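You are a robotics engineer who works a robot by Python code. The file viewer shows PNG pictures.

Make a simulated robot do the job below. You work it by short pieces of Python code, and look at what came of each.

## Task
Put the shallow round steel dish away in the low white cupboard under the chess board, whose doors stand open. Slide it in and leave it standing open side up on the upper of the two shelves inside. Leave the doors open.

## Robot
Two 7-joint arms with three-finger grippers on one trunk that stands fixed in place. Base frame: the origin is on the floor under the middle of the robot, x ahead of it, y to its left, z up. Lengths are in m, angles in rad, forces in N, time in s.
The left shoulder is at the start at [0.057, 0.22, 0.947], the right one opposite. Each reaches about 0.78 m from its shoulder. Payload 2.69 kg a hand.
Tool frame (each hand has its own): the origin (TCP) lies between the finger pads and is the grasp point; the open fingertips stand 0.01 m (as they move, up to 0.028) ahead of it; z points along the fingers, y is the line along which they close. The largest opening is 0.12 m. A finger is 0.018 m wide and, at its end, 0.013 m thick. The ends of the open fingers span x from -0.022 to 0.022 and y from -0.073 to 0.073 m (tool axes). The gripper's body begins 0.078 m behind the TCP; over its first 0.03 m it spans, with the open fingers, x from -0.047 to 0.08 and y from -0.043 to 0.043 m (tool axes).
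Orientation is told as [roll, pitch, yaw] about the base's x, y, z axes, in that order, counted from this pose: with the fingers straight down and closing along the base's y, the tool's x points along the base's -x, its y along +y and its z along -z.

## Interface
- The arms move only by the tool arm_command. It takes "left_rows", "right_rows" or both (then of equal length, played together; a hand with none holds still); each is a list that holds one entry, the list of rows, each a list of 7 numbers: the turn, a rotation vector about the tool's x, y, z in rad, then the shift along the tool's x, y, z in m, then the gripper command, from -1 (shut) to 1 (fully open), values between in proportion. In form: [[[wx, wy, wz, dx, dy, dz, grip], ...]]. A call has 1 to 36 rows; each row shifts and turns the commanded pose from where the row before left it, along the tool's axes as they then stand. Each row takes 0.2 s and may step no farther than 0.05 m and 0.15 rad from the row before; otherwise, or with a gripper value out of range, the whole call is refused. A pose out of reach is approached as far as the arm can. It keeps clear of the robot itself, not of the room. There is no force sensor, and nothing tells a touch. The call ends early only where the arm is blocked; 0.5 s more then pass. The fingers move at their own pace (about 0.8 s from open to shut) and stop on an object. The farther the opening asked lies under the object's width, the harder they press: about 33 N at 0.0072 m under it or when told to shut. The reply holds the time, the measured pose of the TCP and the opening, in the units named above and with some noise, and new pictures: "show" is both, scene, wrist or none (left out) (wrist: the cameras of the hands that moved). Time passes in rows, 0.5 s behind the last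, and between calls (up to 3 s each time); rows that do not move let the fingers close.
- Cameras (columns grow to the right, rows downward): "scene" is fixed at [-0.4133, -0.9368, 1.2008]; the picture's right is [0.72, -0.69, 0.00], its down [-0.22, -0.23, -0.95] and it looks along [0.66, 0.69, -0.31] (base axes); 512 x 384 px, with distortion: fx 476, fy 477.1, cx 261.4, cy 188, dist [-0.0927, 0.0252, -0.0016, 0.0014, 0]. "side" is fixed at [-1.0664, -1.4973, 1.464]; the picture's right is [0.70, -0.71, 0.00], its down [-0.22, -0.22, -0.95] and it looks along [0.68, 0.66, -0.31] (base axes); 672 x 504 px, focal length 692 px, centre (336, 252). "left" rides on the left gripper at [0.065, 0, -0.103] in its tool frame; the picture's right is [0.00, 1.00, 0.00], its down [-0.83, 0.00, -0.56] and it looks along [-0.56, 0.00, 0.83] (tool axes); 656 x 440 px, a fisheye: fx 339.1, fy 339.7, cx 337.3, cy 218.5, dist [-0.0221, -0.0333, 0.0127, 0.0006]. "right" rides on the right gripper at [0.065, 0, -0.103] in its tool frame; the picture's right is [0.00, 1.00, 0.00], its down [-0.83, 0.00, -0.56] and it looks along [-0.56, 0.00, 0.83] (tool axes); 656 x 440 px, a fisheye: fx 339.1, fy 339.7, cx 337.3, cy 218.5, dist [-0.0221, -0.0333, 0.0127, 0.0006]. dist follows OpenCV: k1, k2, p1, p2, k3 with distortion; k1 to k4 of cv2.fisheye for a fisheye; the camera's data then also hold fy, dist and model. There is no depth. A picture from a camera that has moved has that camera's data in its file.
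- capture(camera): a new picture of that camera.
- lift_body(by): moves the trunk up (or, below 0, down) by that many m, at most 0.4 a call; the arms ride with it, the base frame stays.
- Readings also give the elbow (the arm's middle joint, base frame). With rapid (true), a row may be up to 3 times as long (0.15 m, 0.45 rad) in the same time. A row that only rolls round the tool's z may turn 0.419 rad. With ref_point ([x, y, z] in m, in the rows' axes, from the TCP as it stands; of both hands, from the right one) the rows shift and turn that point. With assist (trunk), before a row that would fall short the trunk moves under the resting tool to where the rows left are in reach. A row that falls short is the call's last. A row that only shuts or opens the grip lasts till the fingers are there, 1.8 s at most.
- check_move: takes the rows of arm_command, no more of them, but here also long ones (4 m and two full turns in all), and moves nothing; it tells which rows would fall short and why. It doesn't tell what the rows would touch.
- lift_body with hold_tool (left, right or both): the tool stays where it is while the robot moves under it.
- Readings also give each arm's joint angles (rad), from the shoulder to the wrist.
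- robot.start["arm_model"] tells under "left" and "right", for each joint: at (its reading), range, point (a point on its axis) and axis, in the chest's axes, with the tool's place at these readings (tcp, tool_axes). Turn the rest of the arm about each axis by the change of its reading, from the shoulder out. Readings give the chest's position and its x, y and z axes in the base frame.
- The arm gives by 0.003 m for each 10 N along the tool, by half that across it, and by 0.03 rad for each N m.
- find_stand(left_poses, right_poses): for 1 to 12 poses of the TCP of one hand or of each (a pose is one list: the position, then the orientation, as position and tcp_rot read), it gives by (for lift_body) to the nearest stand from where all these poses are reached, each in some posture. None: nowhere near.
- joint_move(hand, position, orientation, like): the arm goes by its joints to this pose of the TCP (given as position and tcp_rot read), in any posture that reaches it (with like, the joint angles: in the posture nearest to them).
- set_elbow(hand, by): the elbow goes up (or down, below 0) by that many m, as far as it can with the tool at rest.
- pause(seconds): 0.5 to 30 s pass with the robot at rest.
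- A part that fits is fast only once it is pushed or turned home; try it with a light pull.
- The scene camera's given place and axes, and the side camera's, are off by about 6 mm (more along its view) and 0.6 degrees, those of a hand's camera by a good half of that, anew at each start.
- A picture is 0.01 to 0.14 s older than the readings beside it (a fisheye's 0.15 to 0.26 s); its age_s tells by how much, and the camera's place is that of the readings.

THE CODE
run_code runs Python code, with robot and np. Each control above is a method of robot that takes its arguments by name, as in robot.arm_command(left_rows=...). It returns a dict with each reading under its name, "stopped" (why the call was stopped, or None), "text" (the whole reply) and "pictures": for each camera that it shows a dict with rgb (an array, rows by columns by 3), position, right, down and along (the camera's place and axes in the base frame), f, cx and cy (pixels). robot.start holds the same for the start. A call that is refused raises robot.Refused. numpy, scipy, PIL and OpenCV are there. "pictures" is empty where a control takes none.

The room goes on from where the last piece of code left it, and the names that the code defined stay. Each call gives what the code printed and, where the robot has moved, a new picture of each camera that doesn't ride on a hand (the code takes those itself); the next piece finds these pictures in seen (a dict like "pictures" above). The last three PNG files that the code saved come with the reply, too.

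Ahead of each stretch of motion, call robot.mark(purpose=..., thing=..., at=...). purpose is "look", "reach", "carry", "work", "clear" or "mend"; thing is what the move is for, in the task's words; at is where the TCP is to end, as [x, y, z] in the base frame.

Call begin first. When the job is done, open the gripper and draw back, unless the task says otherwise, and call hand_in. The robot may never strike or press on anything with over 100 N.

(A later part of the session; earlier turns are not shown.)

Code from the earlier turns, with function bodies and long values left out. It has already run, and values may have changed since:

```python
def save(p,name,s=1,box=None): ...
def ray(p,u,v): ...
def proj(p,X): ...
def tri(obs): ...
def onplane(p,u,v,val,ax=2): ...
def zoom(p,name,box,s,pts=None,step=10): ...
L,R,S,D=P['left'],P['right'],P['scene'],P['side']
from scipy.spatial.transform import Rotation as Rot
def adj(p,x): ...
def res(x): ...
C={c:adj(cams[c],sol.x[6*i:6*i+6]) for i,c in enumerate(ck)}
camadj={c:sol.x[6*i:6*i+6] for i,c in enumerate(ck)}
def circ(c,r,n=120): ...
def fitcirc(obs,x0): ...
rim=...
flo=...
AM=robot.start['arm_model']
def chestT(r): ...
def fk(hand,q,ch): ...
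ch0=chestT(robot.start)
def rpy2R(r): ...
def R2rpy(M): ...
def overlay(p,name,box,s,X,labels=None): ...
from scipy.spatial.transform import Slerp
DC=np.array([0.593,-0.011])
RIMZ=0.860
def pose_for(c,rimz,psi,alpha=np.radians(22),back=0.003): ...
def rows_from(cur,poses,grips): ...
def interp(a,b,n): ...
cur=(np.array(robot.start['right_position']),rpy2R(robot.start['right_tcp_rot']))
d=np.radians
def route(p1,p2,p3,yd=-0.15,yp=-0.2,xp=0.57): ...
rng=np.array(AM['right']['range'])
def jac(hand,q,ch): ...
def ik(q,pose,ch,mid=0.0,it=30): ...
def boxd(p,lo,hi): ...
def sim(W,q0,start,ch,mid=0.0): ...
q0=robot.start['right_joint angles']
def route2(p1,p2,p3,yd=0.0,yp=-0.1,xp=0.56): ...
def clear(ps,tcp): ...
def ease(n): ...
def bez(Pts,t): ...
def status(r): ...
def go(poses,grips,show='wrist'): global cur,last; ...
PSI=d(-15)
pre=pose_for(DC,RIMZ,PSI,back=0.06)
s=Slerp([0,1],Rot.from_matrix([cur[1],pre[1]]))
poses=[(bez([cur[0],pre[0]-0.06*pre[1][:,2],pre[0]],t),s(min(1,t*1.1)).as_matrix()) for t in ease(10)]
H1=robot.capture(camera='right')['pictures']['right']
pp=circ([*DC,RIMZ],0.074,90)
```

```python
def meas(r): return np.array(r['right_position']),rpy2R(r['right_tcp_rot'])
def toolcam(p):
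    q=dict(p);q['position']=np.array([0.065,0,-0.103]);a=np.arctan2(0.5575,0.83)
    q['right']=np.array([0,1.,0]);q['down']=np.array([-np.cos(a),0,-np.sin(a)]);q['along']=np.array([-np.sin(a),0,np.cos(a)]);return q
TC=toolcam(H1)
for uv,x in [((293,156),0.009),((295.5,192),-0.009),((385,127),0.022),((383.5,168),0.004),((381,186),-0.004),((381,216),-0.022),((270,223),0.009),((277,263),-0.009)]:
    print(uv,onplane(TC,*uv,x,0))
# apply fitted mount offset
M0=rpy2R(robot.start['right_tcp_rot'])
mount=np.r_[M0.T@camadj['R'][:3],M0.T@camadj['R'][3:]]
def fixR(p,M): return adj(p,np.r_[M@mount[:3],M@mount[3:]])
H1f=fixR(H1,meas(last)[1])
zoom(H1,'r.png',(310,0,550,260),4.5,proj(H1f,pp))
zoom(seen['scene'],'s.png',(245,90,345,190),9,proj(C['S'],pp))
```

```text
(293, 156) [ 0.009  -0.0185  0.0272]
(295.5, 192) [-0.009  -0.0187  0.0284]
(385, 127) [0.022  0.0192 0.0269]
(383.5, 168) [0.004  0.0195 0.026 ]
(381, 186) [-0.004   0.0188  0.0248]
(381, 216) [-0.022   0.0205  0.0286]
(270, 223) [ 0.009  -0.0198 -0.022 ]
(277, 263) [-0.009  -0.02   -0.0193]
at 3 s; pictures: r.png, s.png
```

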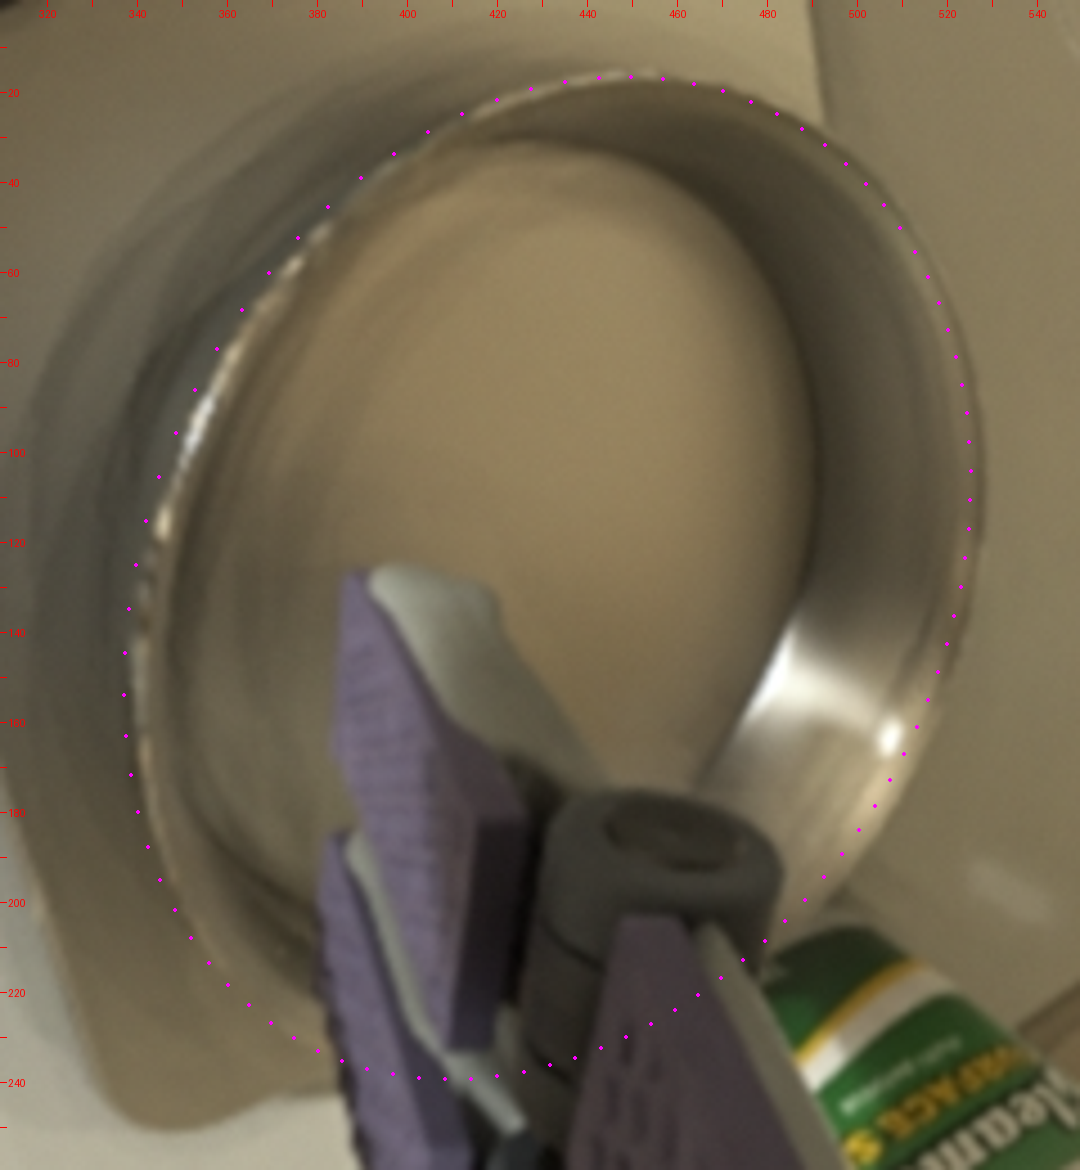

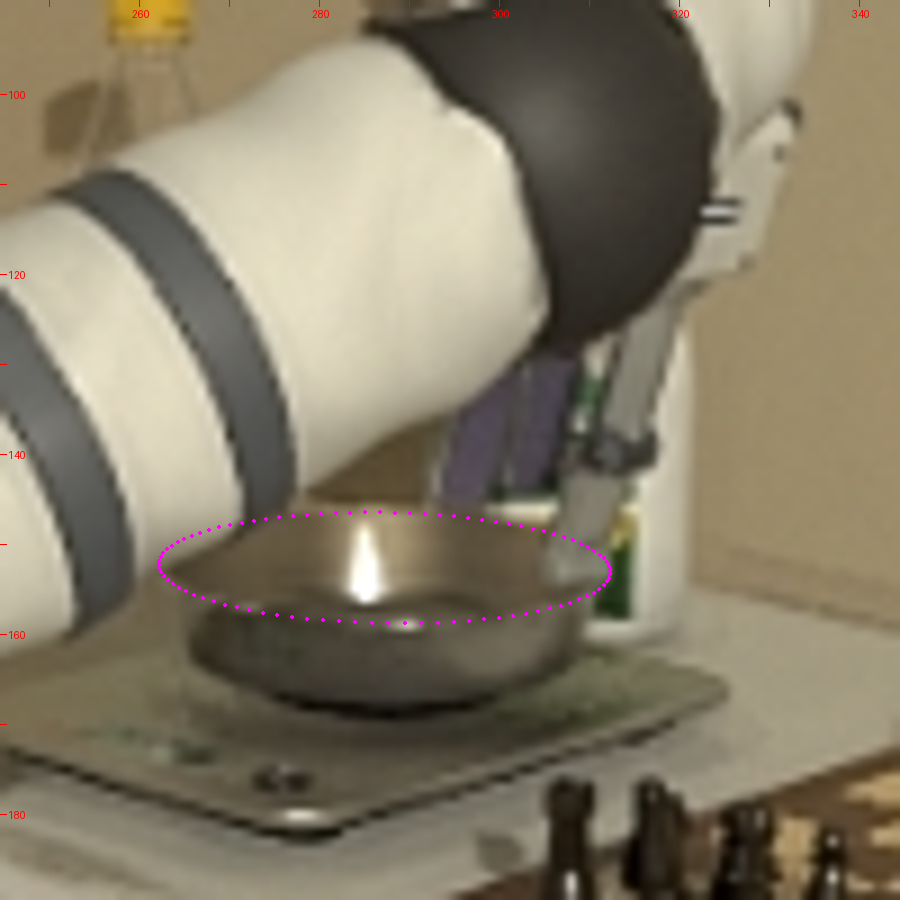

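```python
def avg(n=8):
    rs=[robot.capture(camera='right') for _ in range(n)]
    if 'right_position' not in rs[0]: print(rs[0].keys());return None,rs
    a=np.array([np.r_[r['right_position'],r['right_tcp_rot']] for r in rs]);print('mean',a.mean(0).round(4),'sd',a.std(0).round(4))
    return (a.mean(0)[:3],rpy2R(a.mean(0)[3:])),rs
m,rs=avg()
print([r['pictures']['right']['position'] for r in rs[:4]])
rim1=[(415,24),(445,15.5),(470,19),(495,32),(515,54),(526,85),(528,110),(522,143),(512,166),(497,191),(380,50),(360,78),(345,115),(339,150),(341,180),(349,203),(362,221),(375,231)]
print(fitcirc([(H1f,rim1)]+rim,[0.593,-0.01,0.86,0.074]))
print(fitcirc([(H1f,[(491,100),(485,65),(470,45),(450,34),(430,31),(488,130),(478,155)])]+flo,[0.593,-0.01,0.835,0.06]))
```

```text
dict_keys(['stopped', 'text', 'taken', 'pictures'])
[array([ 0.4933, -0.1239,  1.0108]), array([ 0.4933, -0.1239,  1.0108]), array([ 0.4933, -0.1239,  1.0108]), array([ 0.4933, -0.1239,  1.0108])]
(array([ 0.59279791, -0.01061594,  0.86160588,  0.07407927]), array([0.2, 0.8, 0.2, 0.3, 0.8, 0.7, 0.8, 0.2, 0.9, 0.6, 0.3, 0.9, 1.2,
       0.4, 0.6, 1. , 0.9, 0.6, 0.1, 0.5, 0.6, 0.8, 0.9, 1.3, 2. , 0.3,
       0.2, 0.1, 0.2, 0.9, 1. , 0.2, 0.1, 0.6, 1.2, 0.7, 0.7, 1.3, 0.6,
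       1.2, 0.3, 1.5, 1.8, 0.1, 0.5, 0.4, 0.2, 0.3, 0.8, 0. , 0. , 0.4,
       0.3, 0.6]))
(array([ 0.59101499, -0.0112024 ,  0.83661155,  0.06185114]), array([1.2, 1.5, 1.5, 0.3, 0.8, 0.5, 0.2, 2.5, 0.1, 1. , 0.1, 0.9, 0.1,
       0. , 0.2, 1.5, 0.8, 0.3, 0.1, 0.3, 0.5, 0.8]))
at 3 s; pictures: none, as the robot has not moved
```

```python
RR=0.072;DC=np.array([0.594,-0.010]);RIMZ=0.861
gp=pose_for(DC,RIMZ,PSI,back=0.003)
poses=[(cur[0]+(gp[0]-cur[0])*t,gp[1]) for t in ease(5)]
r=go(poses,-0.4)
H2=robot.capture(camera='right')['pictures']['right'];H2f=fixR(H2,cur[1])
pp=circ([0.5928,-0.0106,0.8616],0.074,90)
zoom(H2,'r.png',(0,0,656,440),2,proj(H2f,pp),step=20)
```

```text
stopped None t 4.0
right_position [0.574, -0.0799, 0.8641]
right_tcp_rot [0.38, -0.003, -0.264]
right_opening 0.0362
right_joint angles [2.426, 0.37, 1.339, 1.045, -1.007, -1.346, 0.895]
right_elbow [0.3231, -0.2998, 1.0347]
chest position [0.039, 0.0007, 0.957]
left_position [0.3849, 0.1312, 1.0528]
cmd [ 0.5751 -0.0806  0.8638] [ 0.384  0.    -0.262]
at 4 s; pictures: scene, side, r.png
```

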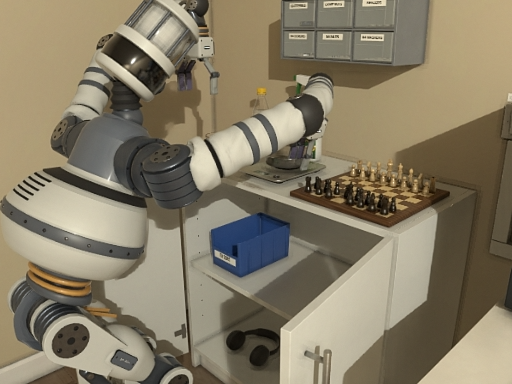

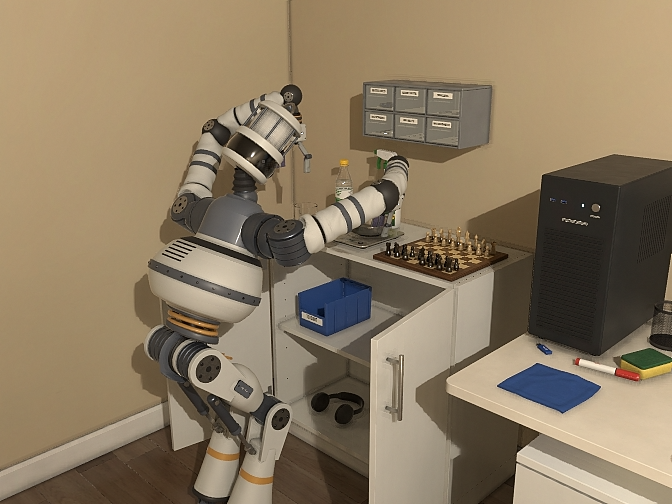

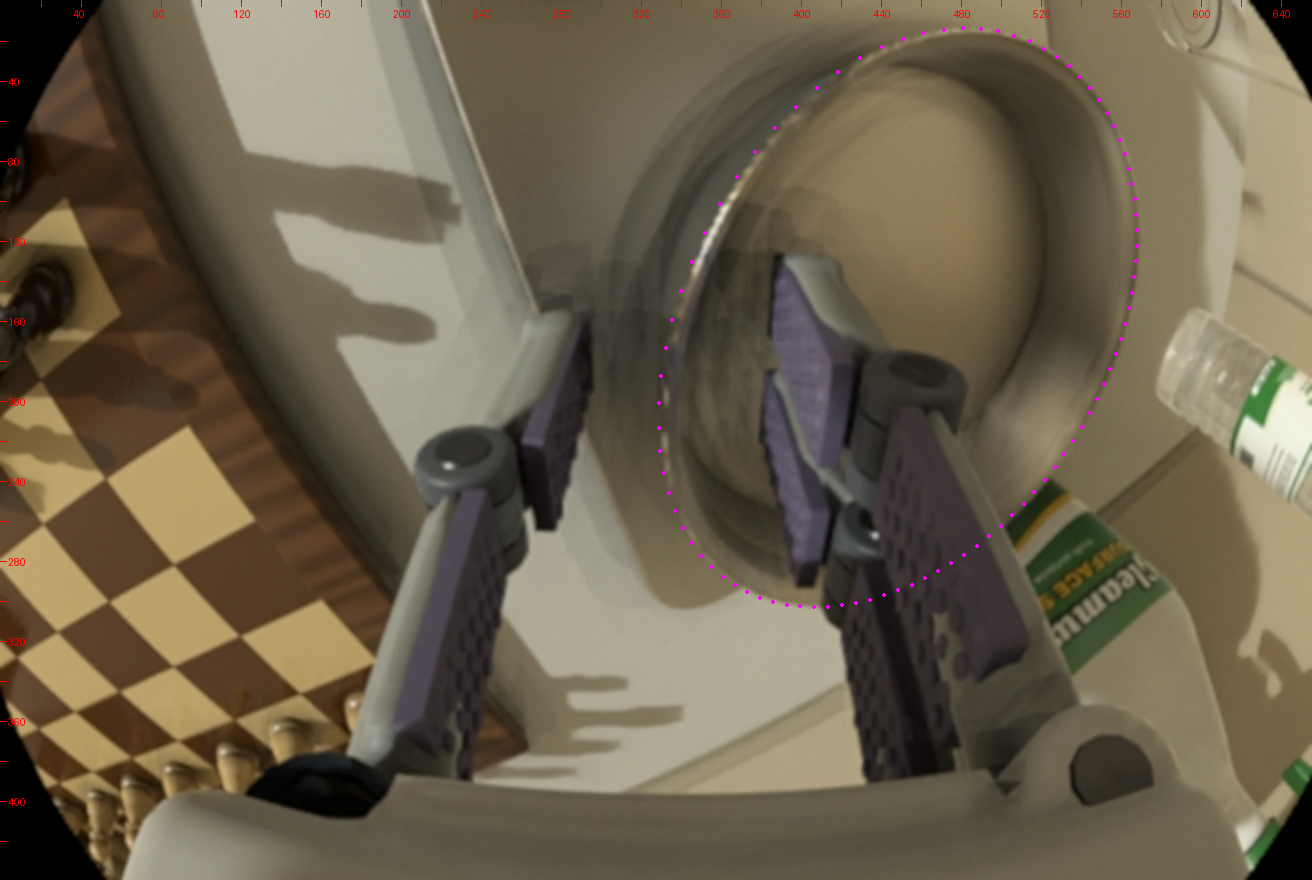

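```python
r=go([cur],-1)
H3=robot.capture(camera='right')['pictures']['right'];H3f=fixR(H3,cur[1])
zoom(H3,'r.png',(0,0,656,440),2,proj(H3f,pp),step=20)
```

```text
stopped None t 4.8
right_position [0.5736, -0.0798, 0.8641]
right_tcp_rot [0.381, -0.001, -0.264]
right_opening 0.0071
right_joint angles [2.426, 0.37, 1.339, 1.045, -1.005, -1.347, 0.897]
right_elbow [0.3231, -0.2998, 1.0347]
chest position [0.039, 0.0007, 0.957]
left_position [0.3849, 0.1313, 1.0528]
cmd [ 0.5751 -0.0806  0.8638] [ 0.384  0.    -0.262]
at 5 s; pictures: scene, side, r.png
```

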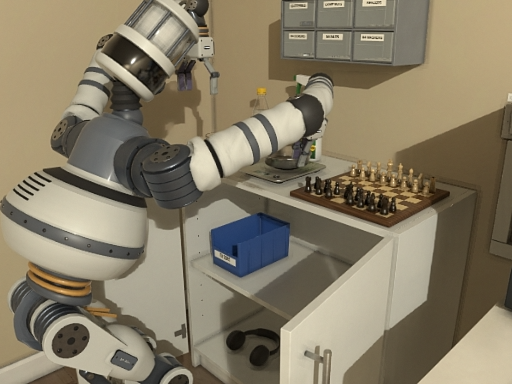

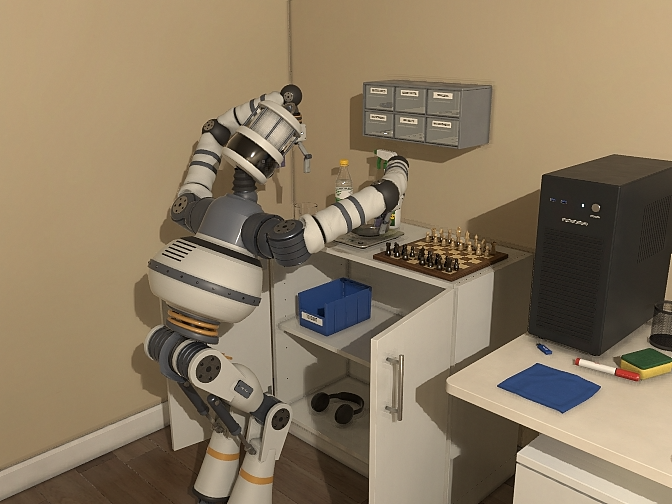

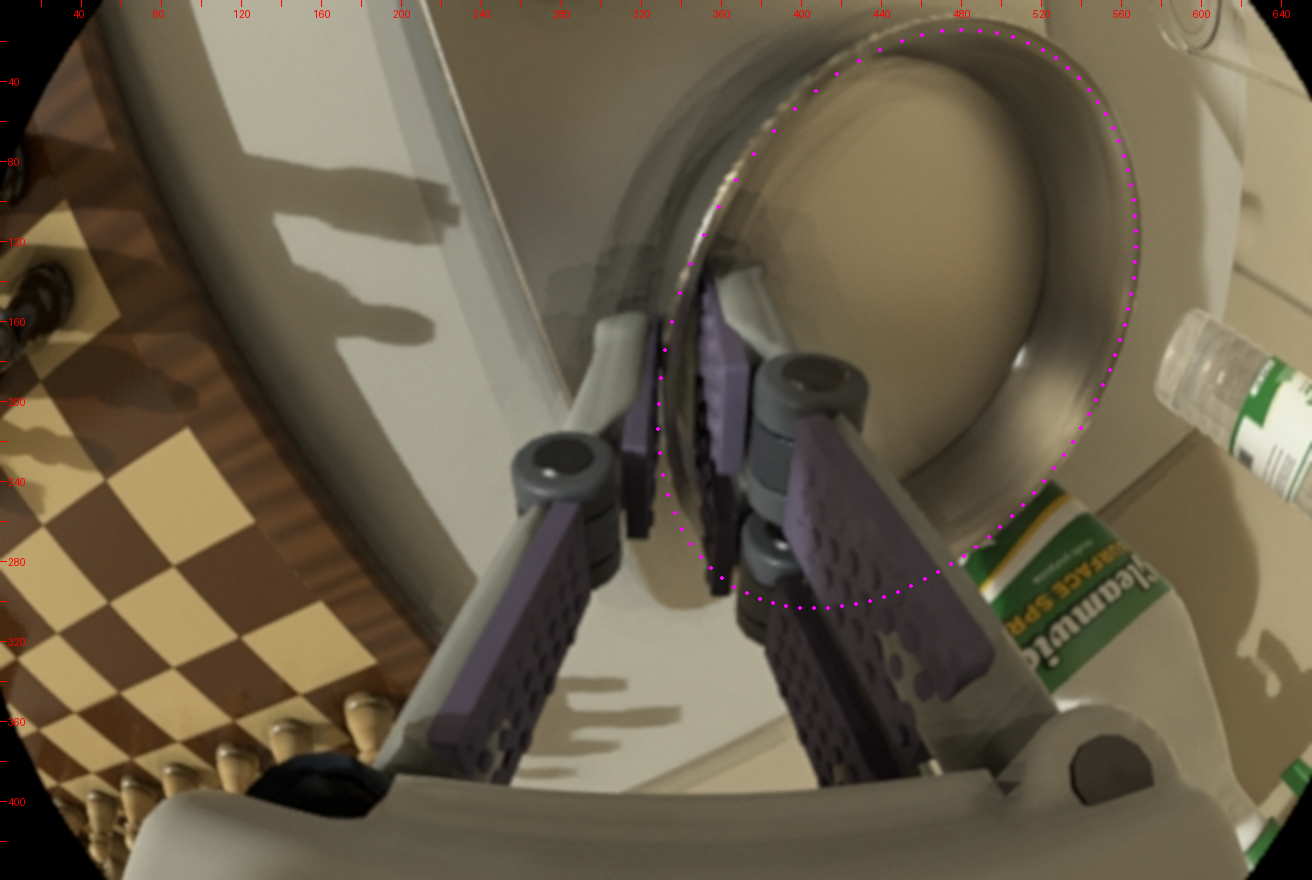

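```python
robot.mark(purpose='carry',thing='shallow round steel dish',at=[0.49,-0.113,0.497])
p0=cur[0].copy()
poses=[(bez([p0,p0+[0,0,0.03],p0+[-0.02,0.001,0.04]],t),cur[1]) for t in ease(5)]
r=go(poses,-1)
H4=robot.capture(camera='right')['pictures']['right'];H4f=fixR(H4,cur[1])
zoom(H4,'r.png',(300,0,600,330),3.5,proj(H4f,pp+[-0.02,0.001,0.04]))
zoom(seen['scene'],'s.png',(235,100,345,190),9,proj(C['S'],pp+[-0.02,0.001,0.04]))
```

```text
stopped None t 6.2
right_position [0.5551, -0.0804, 0.903]
right_tcp_rot [0.377, -0.001, -0.262]
right_opening 0.0071
right_joint angles [2.496, 0.396, 1.379, 1.1, -0.997, -1.415, 0.958]
right_elbow [0.3142, -0.3068, 1.057]
chest position [0.039, 0.0007, 0.9572]
left_position [0.385, 0.1312, 1.0527]
cmd [ 0.5551 -0.0796  0.9038] [ 0.384  0.    -0.262]
at 6 s; pictures: scene, side, r.png, s.png
```

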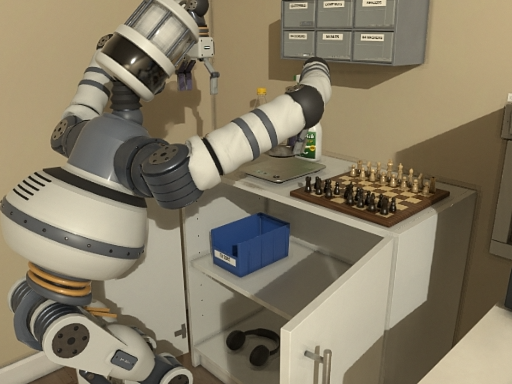

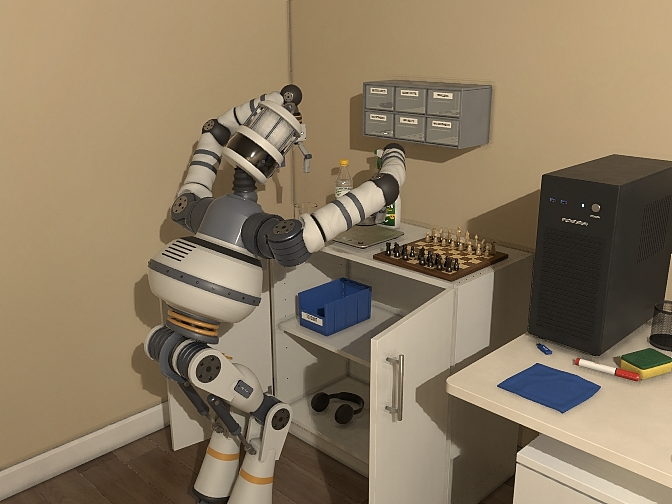

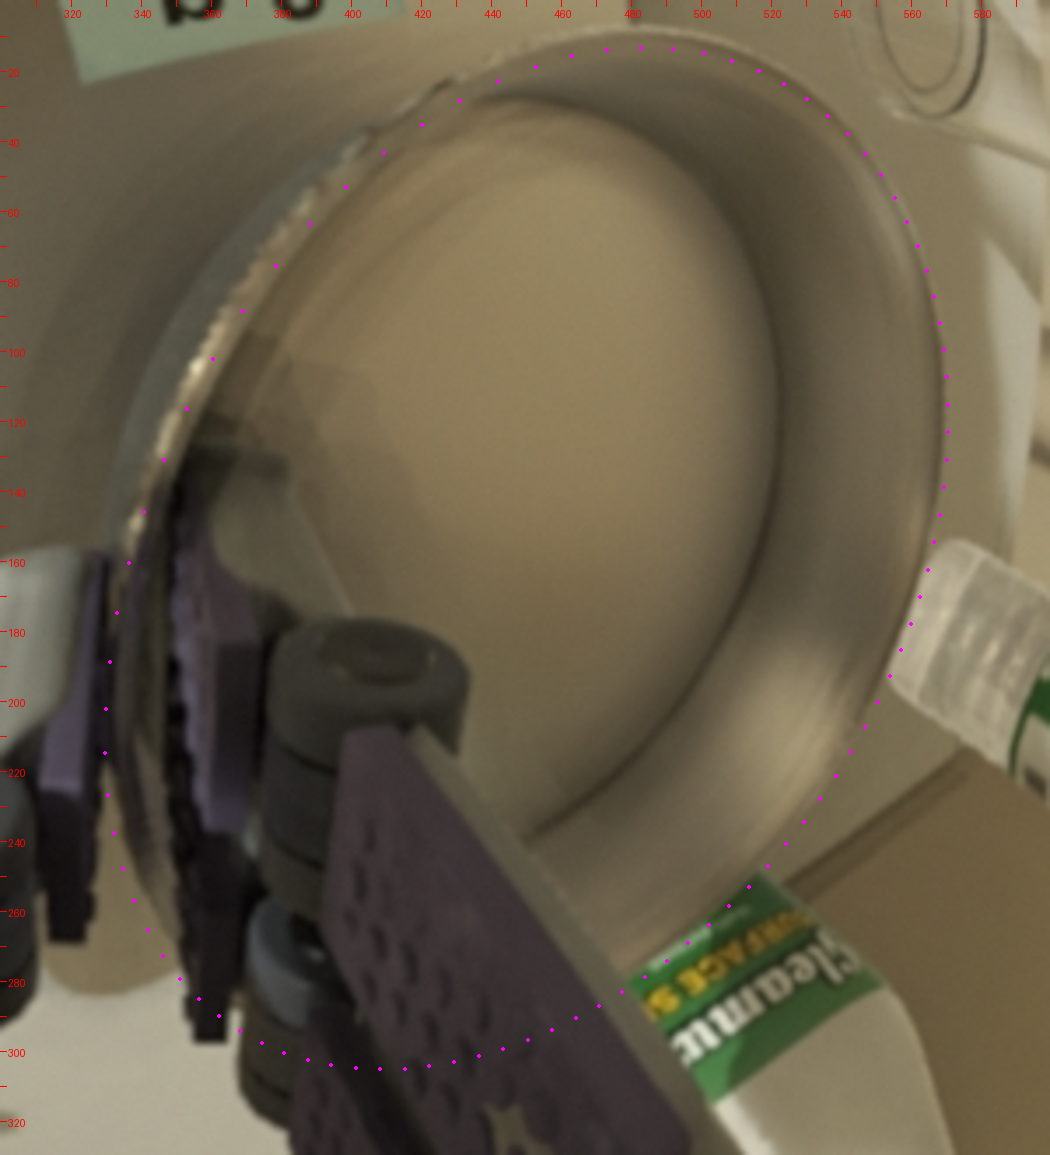

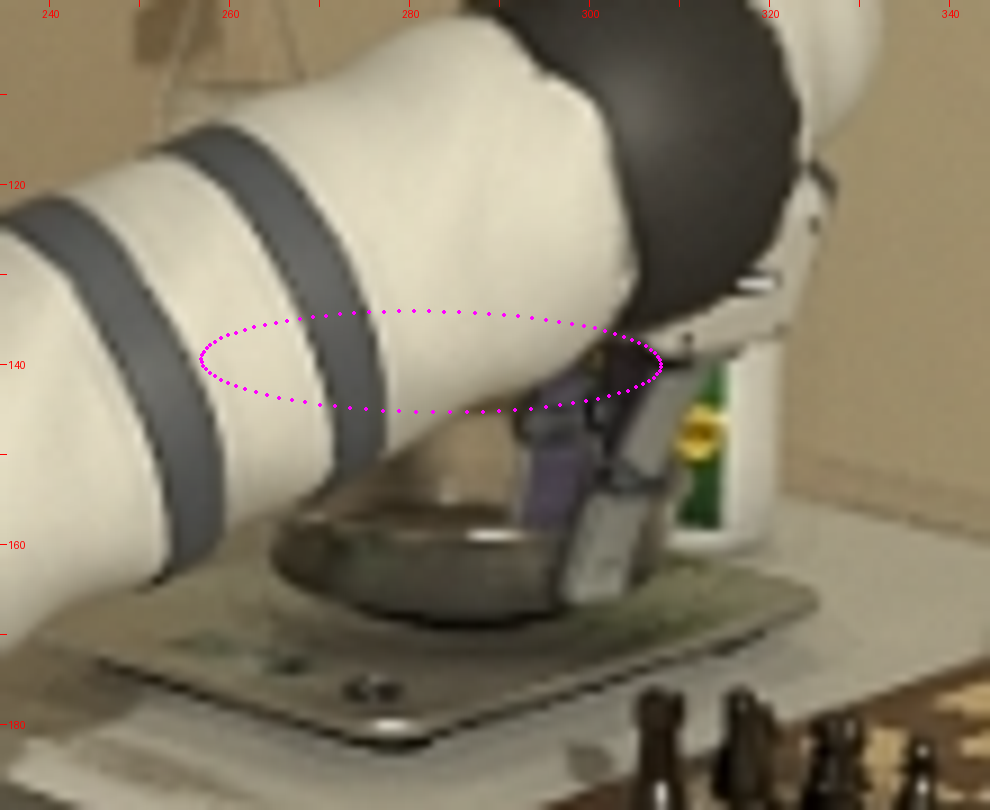

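```python
from scipy.interpolate import CubicSpline,PchipInterpolator
def spline_path(K,n,wpsi=0.0028):
    K=np.array(K,float);dd=np.linalg.norm(np.diff(K*[1,1,1,wpsi],axis=0),axis=1);s=np.r_[0,np.cumsum(dd)]
    f=PchipInterpolator(s,K);ss=np.linspace(0,s[-1],400);F=f(ss)
    al=np.r_[0,np.cumsum(np.linalg.norm(np.diff(F*[1,1,1,wpsi],axis=0),axis=1))]
    v=np.ones(n);v[:3]=[.35,.65,.9];v[-3:]=[.85,.6,.3];t=np.cumsum(v)/v.sum()
    return f(np.interp(t*al[-1],al,ss))
def kp(k): return pose_for(k[:2],k[2],d(k[3]))
K=[(0.574,-0.009,0.901,-15),(0.46,-0.004,0.903,-15),(0.365,0.002,0.89,-15),(0.324,0.005,0.845,-15),(0.319,0.005,0.78,-15),(0.328,0,0.69,-17),(0.35,-0.025,0.60,-34),(0.385,-0.06,0.545,-52),(0.435,-0.085,0.522,-64)]
KS=spline_path(K,24);poses=[kp(k) for k in KS]
rows=np.array(rows_from(cur,poses,-1));print('max step',np.linalg.norm(rows[:,3:6],axis=1).max(),np.linalg.norm(rows[:,:3],axis=1).max())
print(robot.check_move(right_rows=[rows.tolist()])['text'])
ch=chestT(last);q=np.array(last['right_joint angles'])
K2=[K[-1],(0.50,-0.098,0.512,-74),(0.56,-0.10,0.508,-80),(0.56,-0.10,0.496,-80)]
for k in list(KS)+K2[1:]:
    b=kp(k);q,e,ps=ik(q,b,ch,0.02)
    dish=np.r_[circ([k[0],k[1],k[2]],0.075,36),circ([k[0],k[1],k[2]-0.042],0.064,36)]
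    print(np.round(k,3),q.round(2),'elb',ps[3].round(2),clear(ps,b[0]),'dish-top %.3f shelf %.3f'%(boxd(dish,[0.423,-0.488,0.785],[0.82,0.304,0.803]).min(),boxd(dish,[0.433,-0.488,0.43],[0.82,0.304,0.457]).min()))
```

```text
max step 0.032240011244946284 0.11439842408461726
every row is in reach
[ 5.63e-01 -9.00e-03  9.02e-01 -1.50e+01] [ 2.51  0.43  1.38  1.18 -1.   -1.39  0.99] elb [ 0.31 -0.32  1.06] [0.183, 0.115, 0.284] dish-top 0.057 shelf 0.403
[ 5.42e-01 -8.00e-03  9.02e-01 -1.50e+01] [ 2.54  0.49  1.37  1.32 -1.   -1.36  1.07] elb [ 0.3  -0.33  1.06] [0.184, 0.116, 0.28] dish-top 0.057 shelf 0.403
[ 5.13e-01 -7.00e-03  9.03e-01 -1.50e+01] [ 2.58  0.56  1.37  1.49 -1.   -1.33  1.16] elb [ 0.29 -0.35  1.07] [0.184, 0.117, 0.276] dish-top 0.058 shelf 0.404
[ 4.81e-01 -5.00e-03  9.03e-01 -1.50e+01] [ 2.62  0.62  1.37  1.65 -1.01 -1.3   1.26] elb [ 0.28 -0.37  1.07] [0.185, 0.117, 0.273] dish-top 0.058 shelf 0.404
[ 4.48e-01 -3.00e-03  9.03e-01 -1.50e+01] [ 2.66  0.68  1.38  1.8  -1.01 -1.27  1.35] elb [ 0.26 -0.38  1.08] [0.184, 0.12, 0.27] dish-top 0.058 shelf 0.404
[ 4.16e-01 -1.00e-03  9.00e-01 -1.50e+01] [ 2.69  0.72  1.39  1.94 -1.02 -1.24  1.44] elb [ 0.25 -0.39  1.08] [0.185, 0.128, 0.267] dish-top 0.055 shelf 0.401
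[ 3.85e-01  1.00e-03  8.95e-01 -1.50e+01] [ 2.72  0.76  1.4   2.07 -1.03 -1.21  1.54] elb [ 0.24 -0.4   1.08] [0.188, 0.141, 0.265] dish-top 0.050 shelf 0.396
[ 3.54e-01  3.00e-03  8.85e-01 -1.50e+01] [ 2.74  0.79  1.4   2.21 -1.04 -1.17  1.64] elb [ 0.24 -0.41  1.08] [0.192, 0.155, 0.264] dish-top 0.040 shelf 0.386
[ 3.32e-01  5.00e-03  8.62e-01 -1.50e+01] [ 2.73  0.81  1.38  2.33 -1.11 -1.11  1.73] elb [ 0.24 -0.41  1.08] [0.187, 0.164, 0.261] dish-top 0.032 shelf 0.365
[ 3.22e-01  5.00e-03  8.32e-01 -1.50e+01] [ 2.69  0.81  1.33  2.41 -1.22 -1.04  1.81] elb [ 0.24 -0.41  1.07] [0.171, 0.163, 0.256] dish-top 0.037 shelf 0.336
[ 3.19e-01  5.00e-03  8.00e-01 -1.50e+01] [ 2.63  0.8   1.27  2.46 -1.36 -0.98  1.87] elb [ 0.25 -0.41  1.06] [0.154, 0.162, 0.25] dish-top 0.029 shelf 0.305
[ 3.1900e-01  5.0000e-03  7.6800e-01 -1.5047e+01] [ 2.55  0.78  1.2   2.48 -1.52 -0.93  1.93] elb [ 0.26 -0.41  1.04] [0.14, 0.161, 0.242] dish-top 0.034 shelf 0.273
[ 3.2200e-01  4.0000e-03  7.3500e-01 -1.5538e+01] [ 2.47  0.77  1.13  2.48 -1.68 -0.9   1.99] elb [ 0.27 -0.4   1.02] [0.131, 0.159, 0.23] dish-top 0.056 shelf 0.241
[ 3.2600e-01  1.0000e-03  7.0400e-01 -1.6471e+01] [ 2.39  0.76  1.07  2.47 -1.83 -0.87  2.05] elb [ 0.28 -0.4   1.  ] [0.127, 0.156, 0.213] dish-top 0.084 shelf 0.209
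[ 3.3100e-01 -2.0000e-03  6.7300e-01 -1.8428e+01] [ 2.29  0.75  1.03  2.45 -1.99 -0.86  2.12] elb [ 0.28 -0.4   0.98] [0.128, 0.155, 0.193] dish-top 0.114 shelf 0.178
[ 3.3700e-01 -9.0000e-03  6.4500e-01 -2.3132e+01] [ 2.19  0.75  1.01  2.43 -2.16 -0.88  2.26] elb [ 0.29 -0.4   0.96] [0.135, 0.159, 0.17] dish-top 0.141 shelf 0.149
[ 3.4300e-01 -1.7000e-02  6.1900e-01 -2.9086e+01] [ 2.08  0.75  1.01  2.42 -2.31 -0.93  2.4 ] elb [ 0.29 -0.4   0.93] [0.144, 0.161, 0.146] dish-top 0.166 shelf 0.123
[ 3.520e-01 -2.700e-02  5.950e-01 -3.524e+01] [ 1.97  0.76  1.02  2.39 -2.43 -0.97  2.51] elb [ 0.28 -0.4   0.91] [0.153, 0.16, 0.125] dish-top 0.190 shelf 0.098
[ 3.6200e-01 -3.9000e-02  5.7300e-01 -4.1583e+01] [ 1.87  0.76  1.04  2.35 -2.53 -1.    2.61] elb [ 0.28 -0.4   0.89] [0.159, 0.164, 0.107] dish-top 0.212 shelf 0.075
[  0.375  -0.052   0.555 -48.138] [ 1.78  0.77  1.07  2.3  -2.6  -1.03  2.7 ] elb [ 0.27 -0.4   0.87] [0.159, 0.17, 0.094] dish-top 0.230 shelf 0.056
[  0.393  -0.065   0.539 -54.559] [ 1.72  0.76  1.1   2.23 -2.63 -1.05  2.78] elb [ 0.27 -0.4   0.86] [0.157, 0.174, 0.086] dish-top 0.246 shelf 0.040
[  0.412  -0.075   0.529 -59.389] [ 1.69  0.75  1.14  2.17 -2.63 -1.05  2.82] elb [ 0.27 -0.4   0.85] [0.15, 0.168, 0.084] dish-top 0.256 shelf 0.030
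[  0.427  -0.082   0.524 -62.507] [ 1.67  0.74  1.17  2.12 -2.61 -1.05  2.83] elb [ 0.27 -0.4   0.85] [0.142, 0.162, 0.084] dish-top 0.261 shelf 0.025
[  0.435  -0.085   0.522 -64.   ] [ 1.66  0.74  1.19  2.09 -2.61 -1.05  2.83] elb [ 0.26 -0.4   0.84] [0.138, 0.158, 0.084] dish-top 0.263 shelf 0.023
[  0.5    -0.098   0.512 -74.   ] [ 1.66  0.65  1.26  1.86 -2.5  -1.02  2.86] elb [ 0.28 -0.37  0.84] [0.096, 0.118, 0.103] dish-top 0.273 shelf 0.013
[  0.56   -0.1     0.508 -80.   ] [ 1.67  0.53  1.31  1.6  -2.37 -0.98  2.8 ] elb [ 0.3  -0.34  0.84] [0.059, 0.082, 0.132] dish-top 0.277 shelf 0.009
[  0.56   -0.1     0.496 -80.   ] [ 1.65  0.51  1.31  1.57 -2.39 -0.96  2.8 ] elb [ 0.3  -0.34  0.83] [0.066, 0.089, 0.134] dish-top 0.289 shelf 0.000
at 6 s; pictures: scene, side
```

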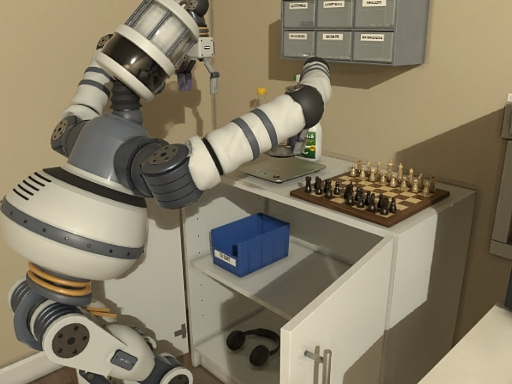

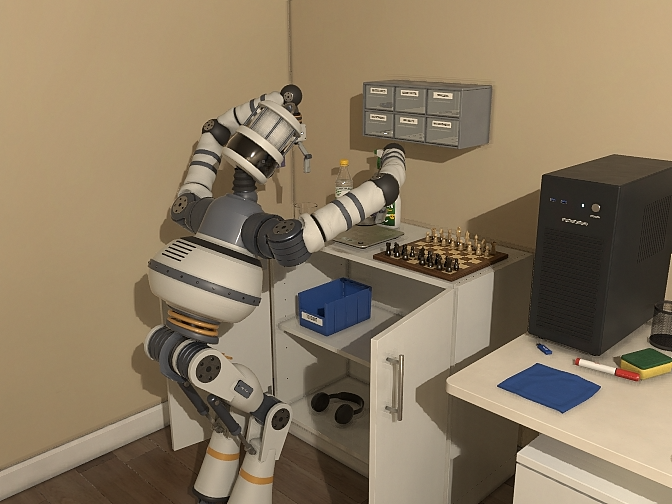

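```python
r=go(poses,-1)
H5=robot.capture(camera='right')['pictures']['right'];H5f=fixR(H5,cur[1])
S5=adj(robot.capture(camera='scene')['pictures']['scene'],camadj['S'])
D5=adj(robot.capture(camera='side')['pictures']['side'],camadj['D'])
k=KS[-1];pp=circ(k[:3],0.074,60)
edge=np.array([[0.435,y,0.454] for y in np.arange(-0.46,0.29,0.01)])
zoom(H5,'r.png',(0,0,656,440),2,proj(H5f,np.r_[pp,edge]),step=20)
zoom(S5,'s.png',(160,130,400,360),4.5,proj(S5,np.r_[pp,edge]))
zoom(D5,'d.png',(250,200,470,400),5,proj(D5,np.r_[pp,edge]))
```

```text
stopped None t 11.4
right_position [0.3683, -0.1179, 0.5244]
right_tcp_rot [0.38, 0.003, -1.119]
right_opening 0.0071
right_joint angles [1.639, 0.752, 1.22, 2.101, -2.601, -1.059, 2.812]
right_elbow [0.2619, -0.3956, 0.8383]
chest position [0.0404, -0.0, 0.956]
left_position [0.3851, 0.1313, 1.0527]
cmd [ 0.3693 -0.1171  0.5248] [ 0.384  0.    -1.117]
at 11 s; pictures: scene, side, r.png, s.png, d.png
```

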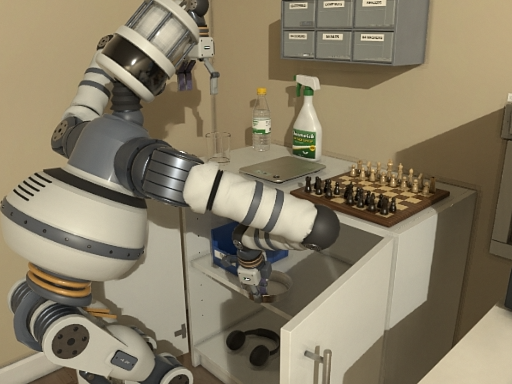

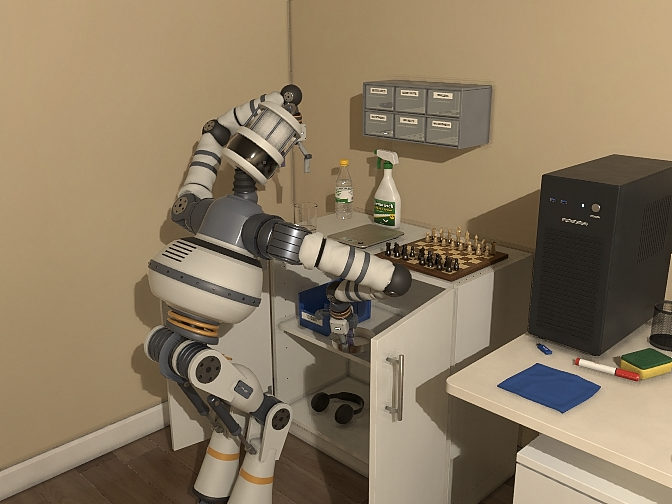

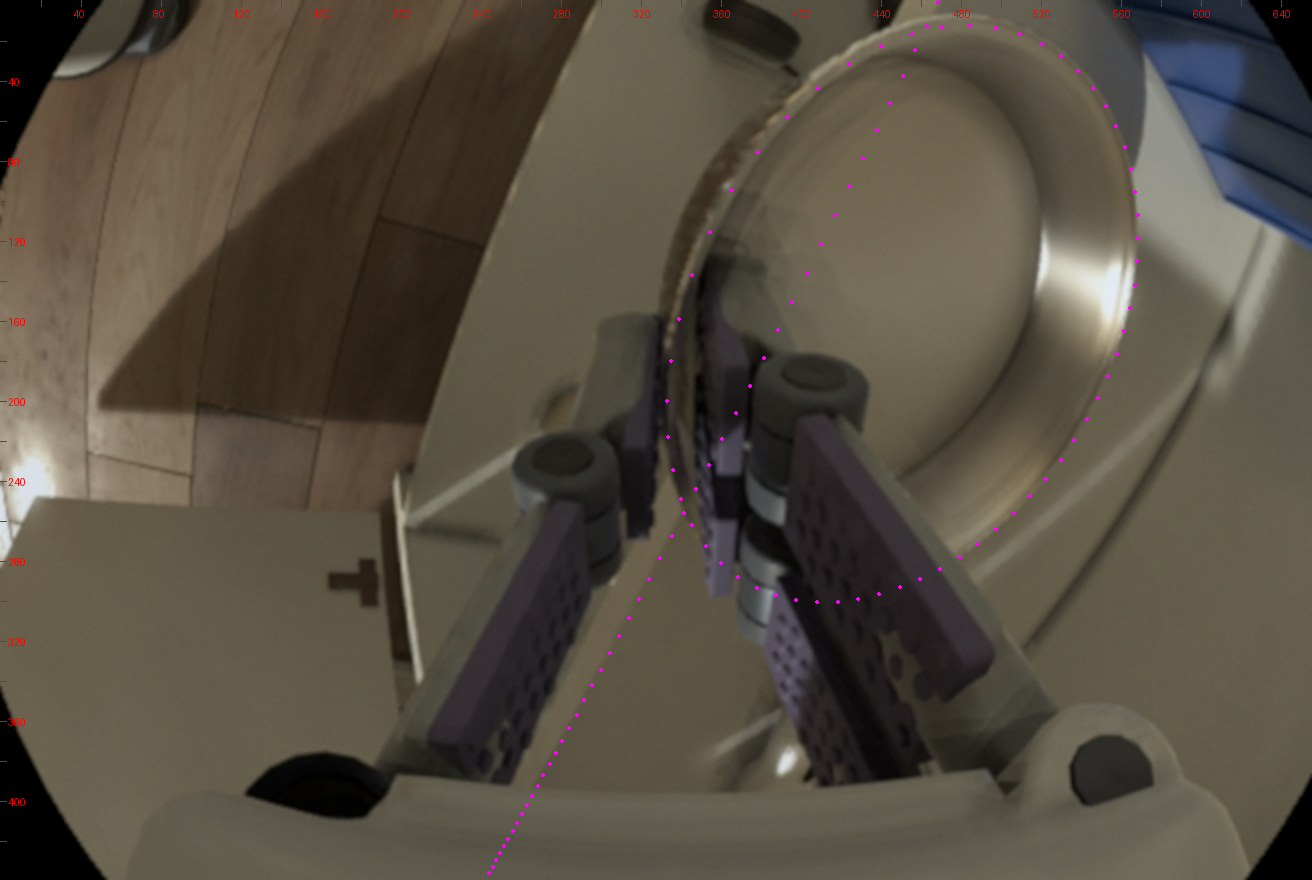

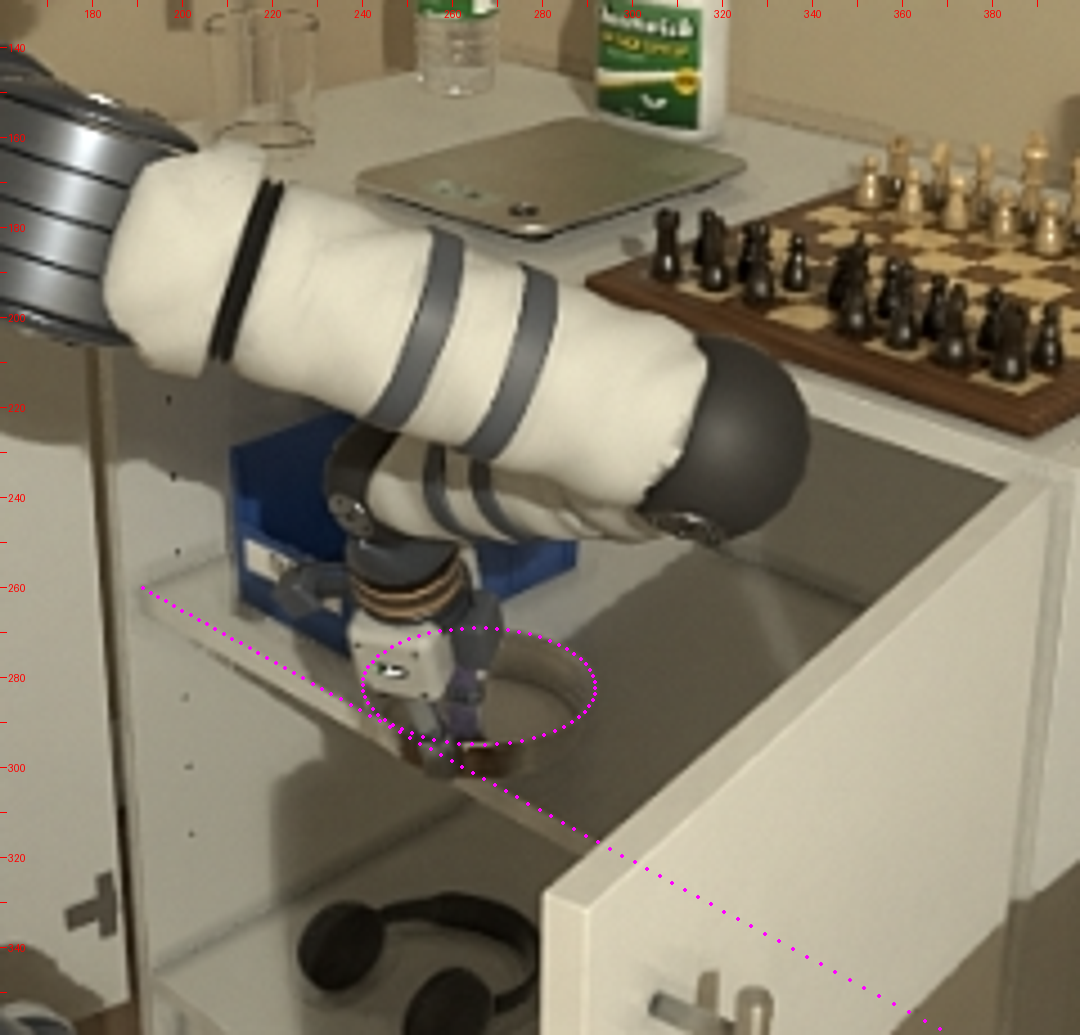

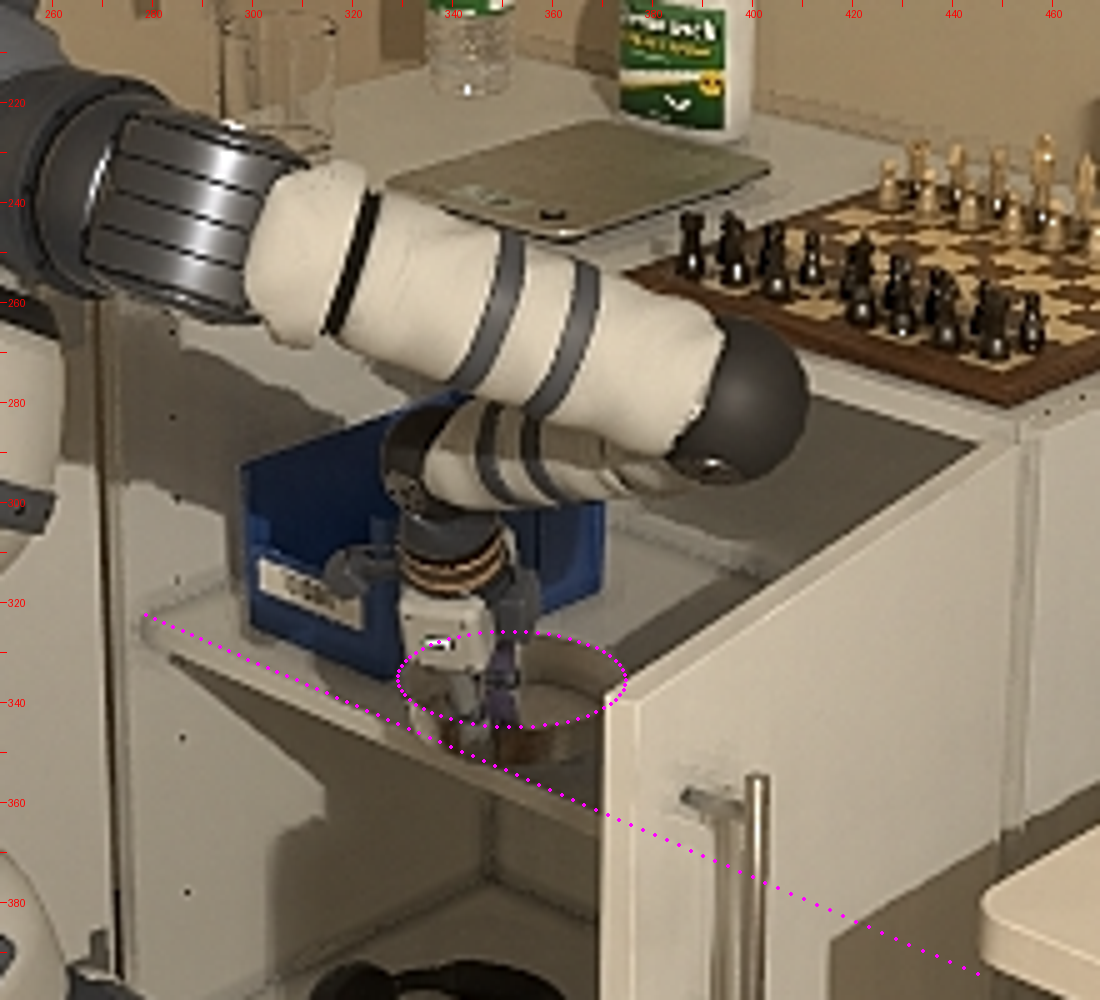

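```python
zoom(H5,'r.png',(230,230,400,410),6)
q=np.array(last['right_joint angles']);ch=chestT(last)
_,_,ps=fk('right',q,ch);print(ps.round(3))
seg=lambda a,b,n=20:a+np.linspace(0,1,n)[:,None]*(b-a)
zoom(S5,'s.png',(200,190,350,320),7,proj(S5,np.r_[seg(ps[3],ps[5]),seg(ps[5],cur[0])]))
_,_,ps0=fk('right',q0,ch0);_,_,psl=fk('left',robot.start['left_joint angles'],ch0)
zoom(D,'d.png',(180,60,400,220),5,proj(C['D'],np.r_[seg(ps0[3],ps0[5]),seg(psl[3],psl[5])]))
```

```text
[[ 0.058 -0.154  0.946]
 [ 0.058 -0.22   0.946]
 [ 0.116 -0.28   0.919]
 [ 0.263 -0.4    0.839]
 [ 0.288 -0.326  0.793]
 [ 0.296 -0.155  0.73 ]
 [ 0.314 -0.146  0.679]]
at 11 s; pictures: r.png, s.png, d.png
```

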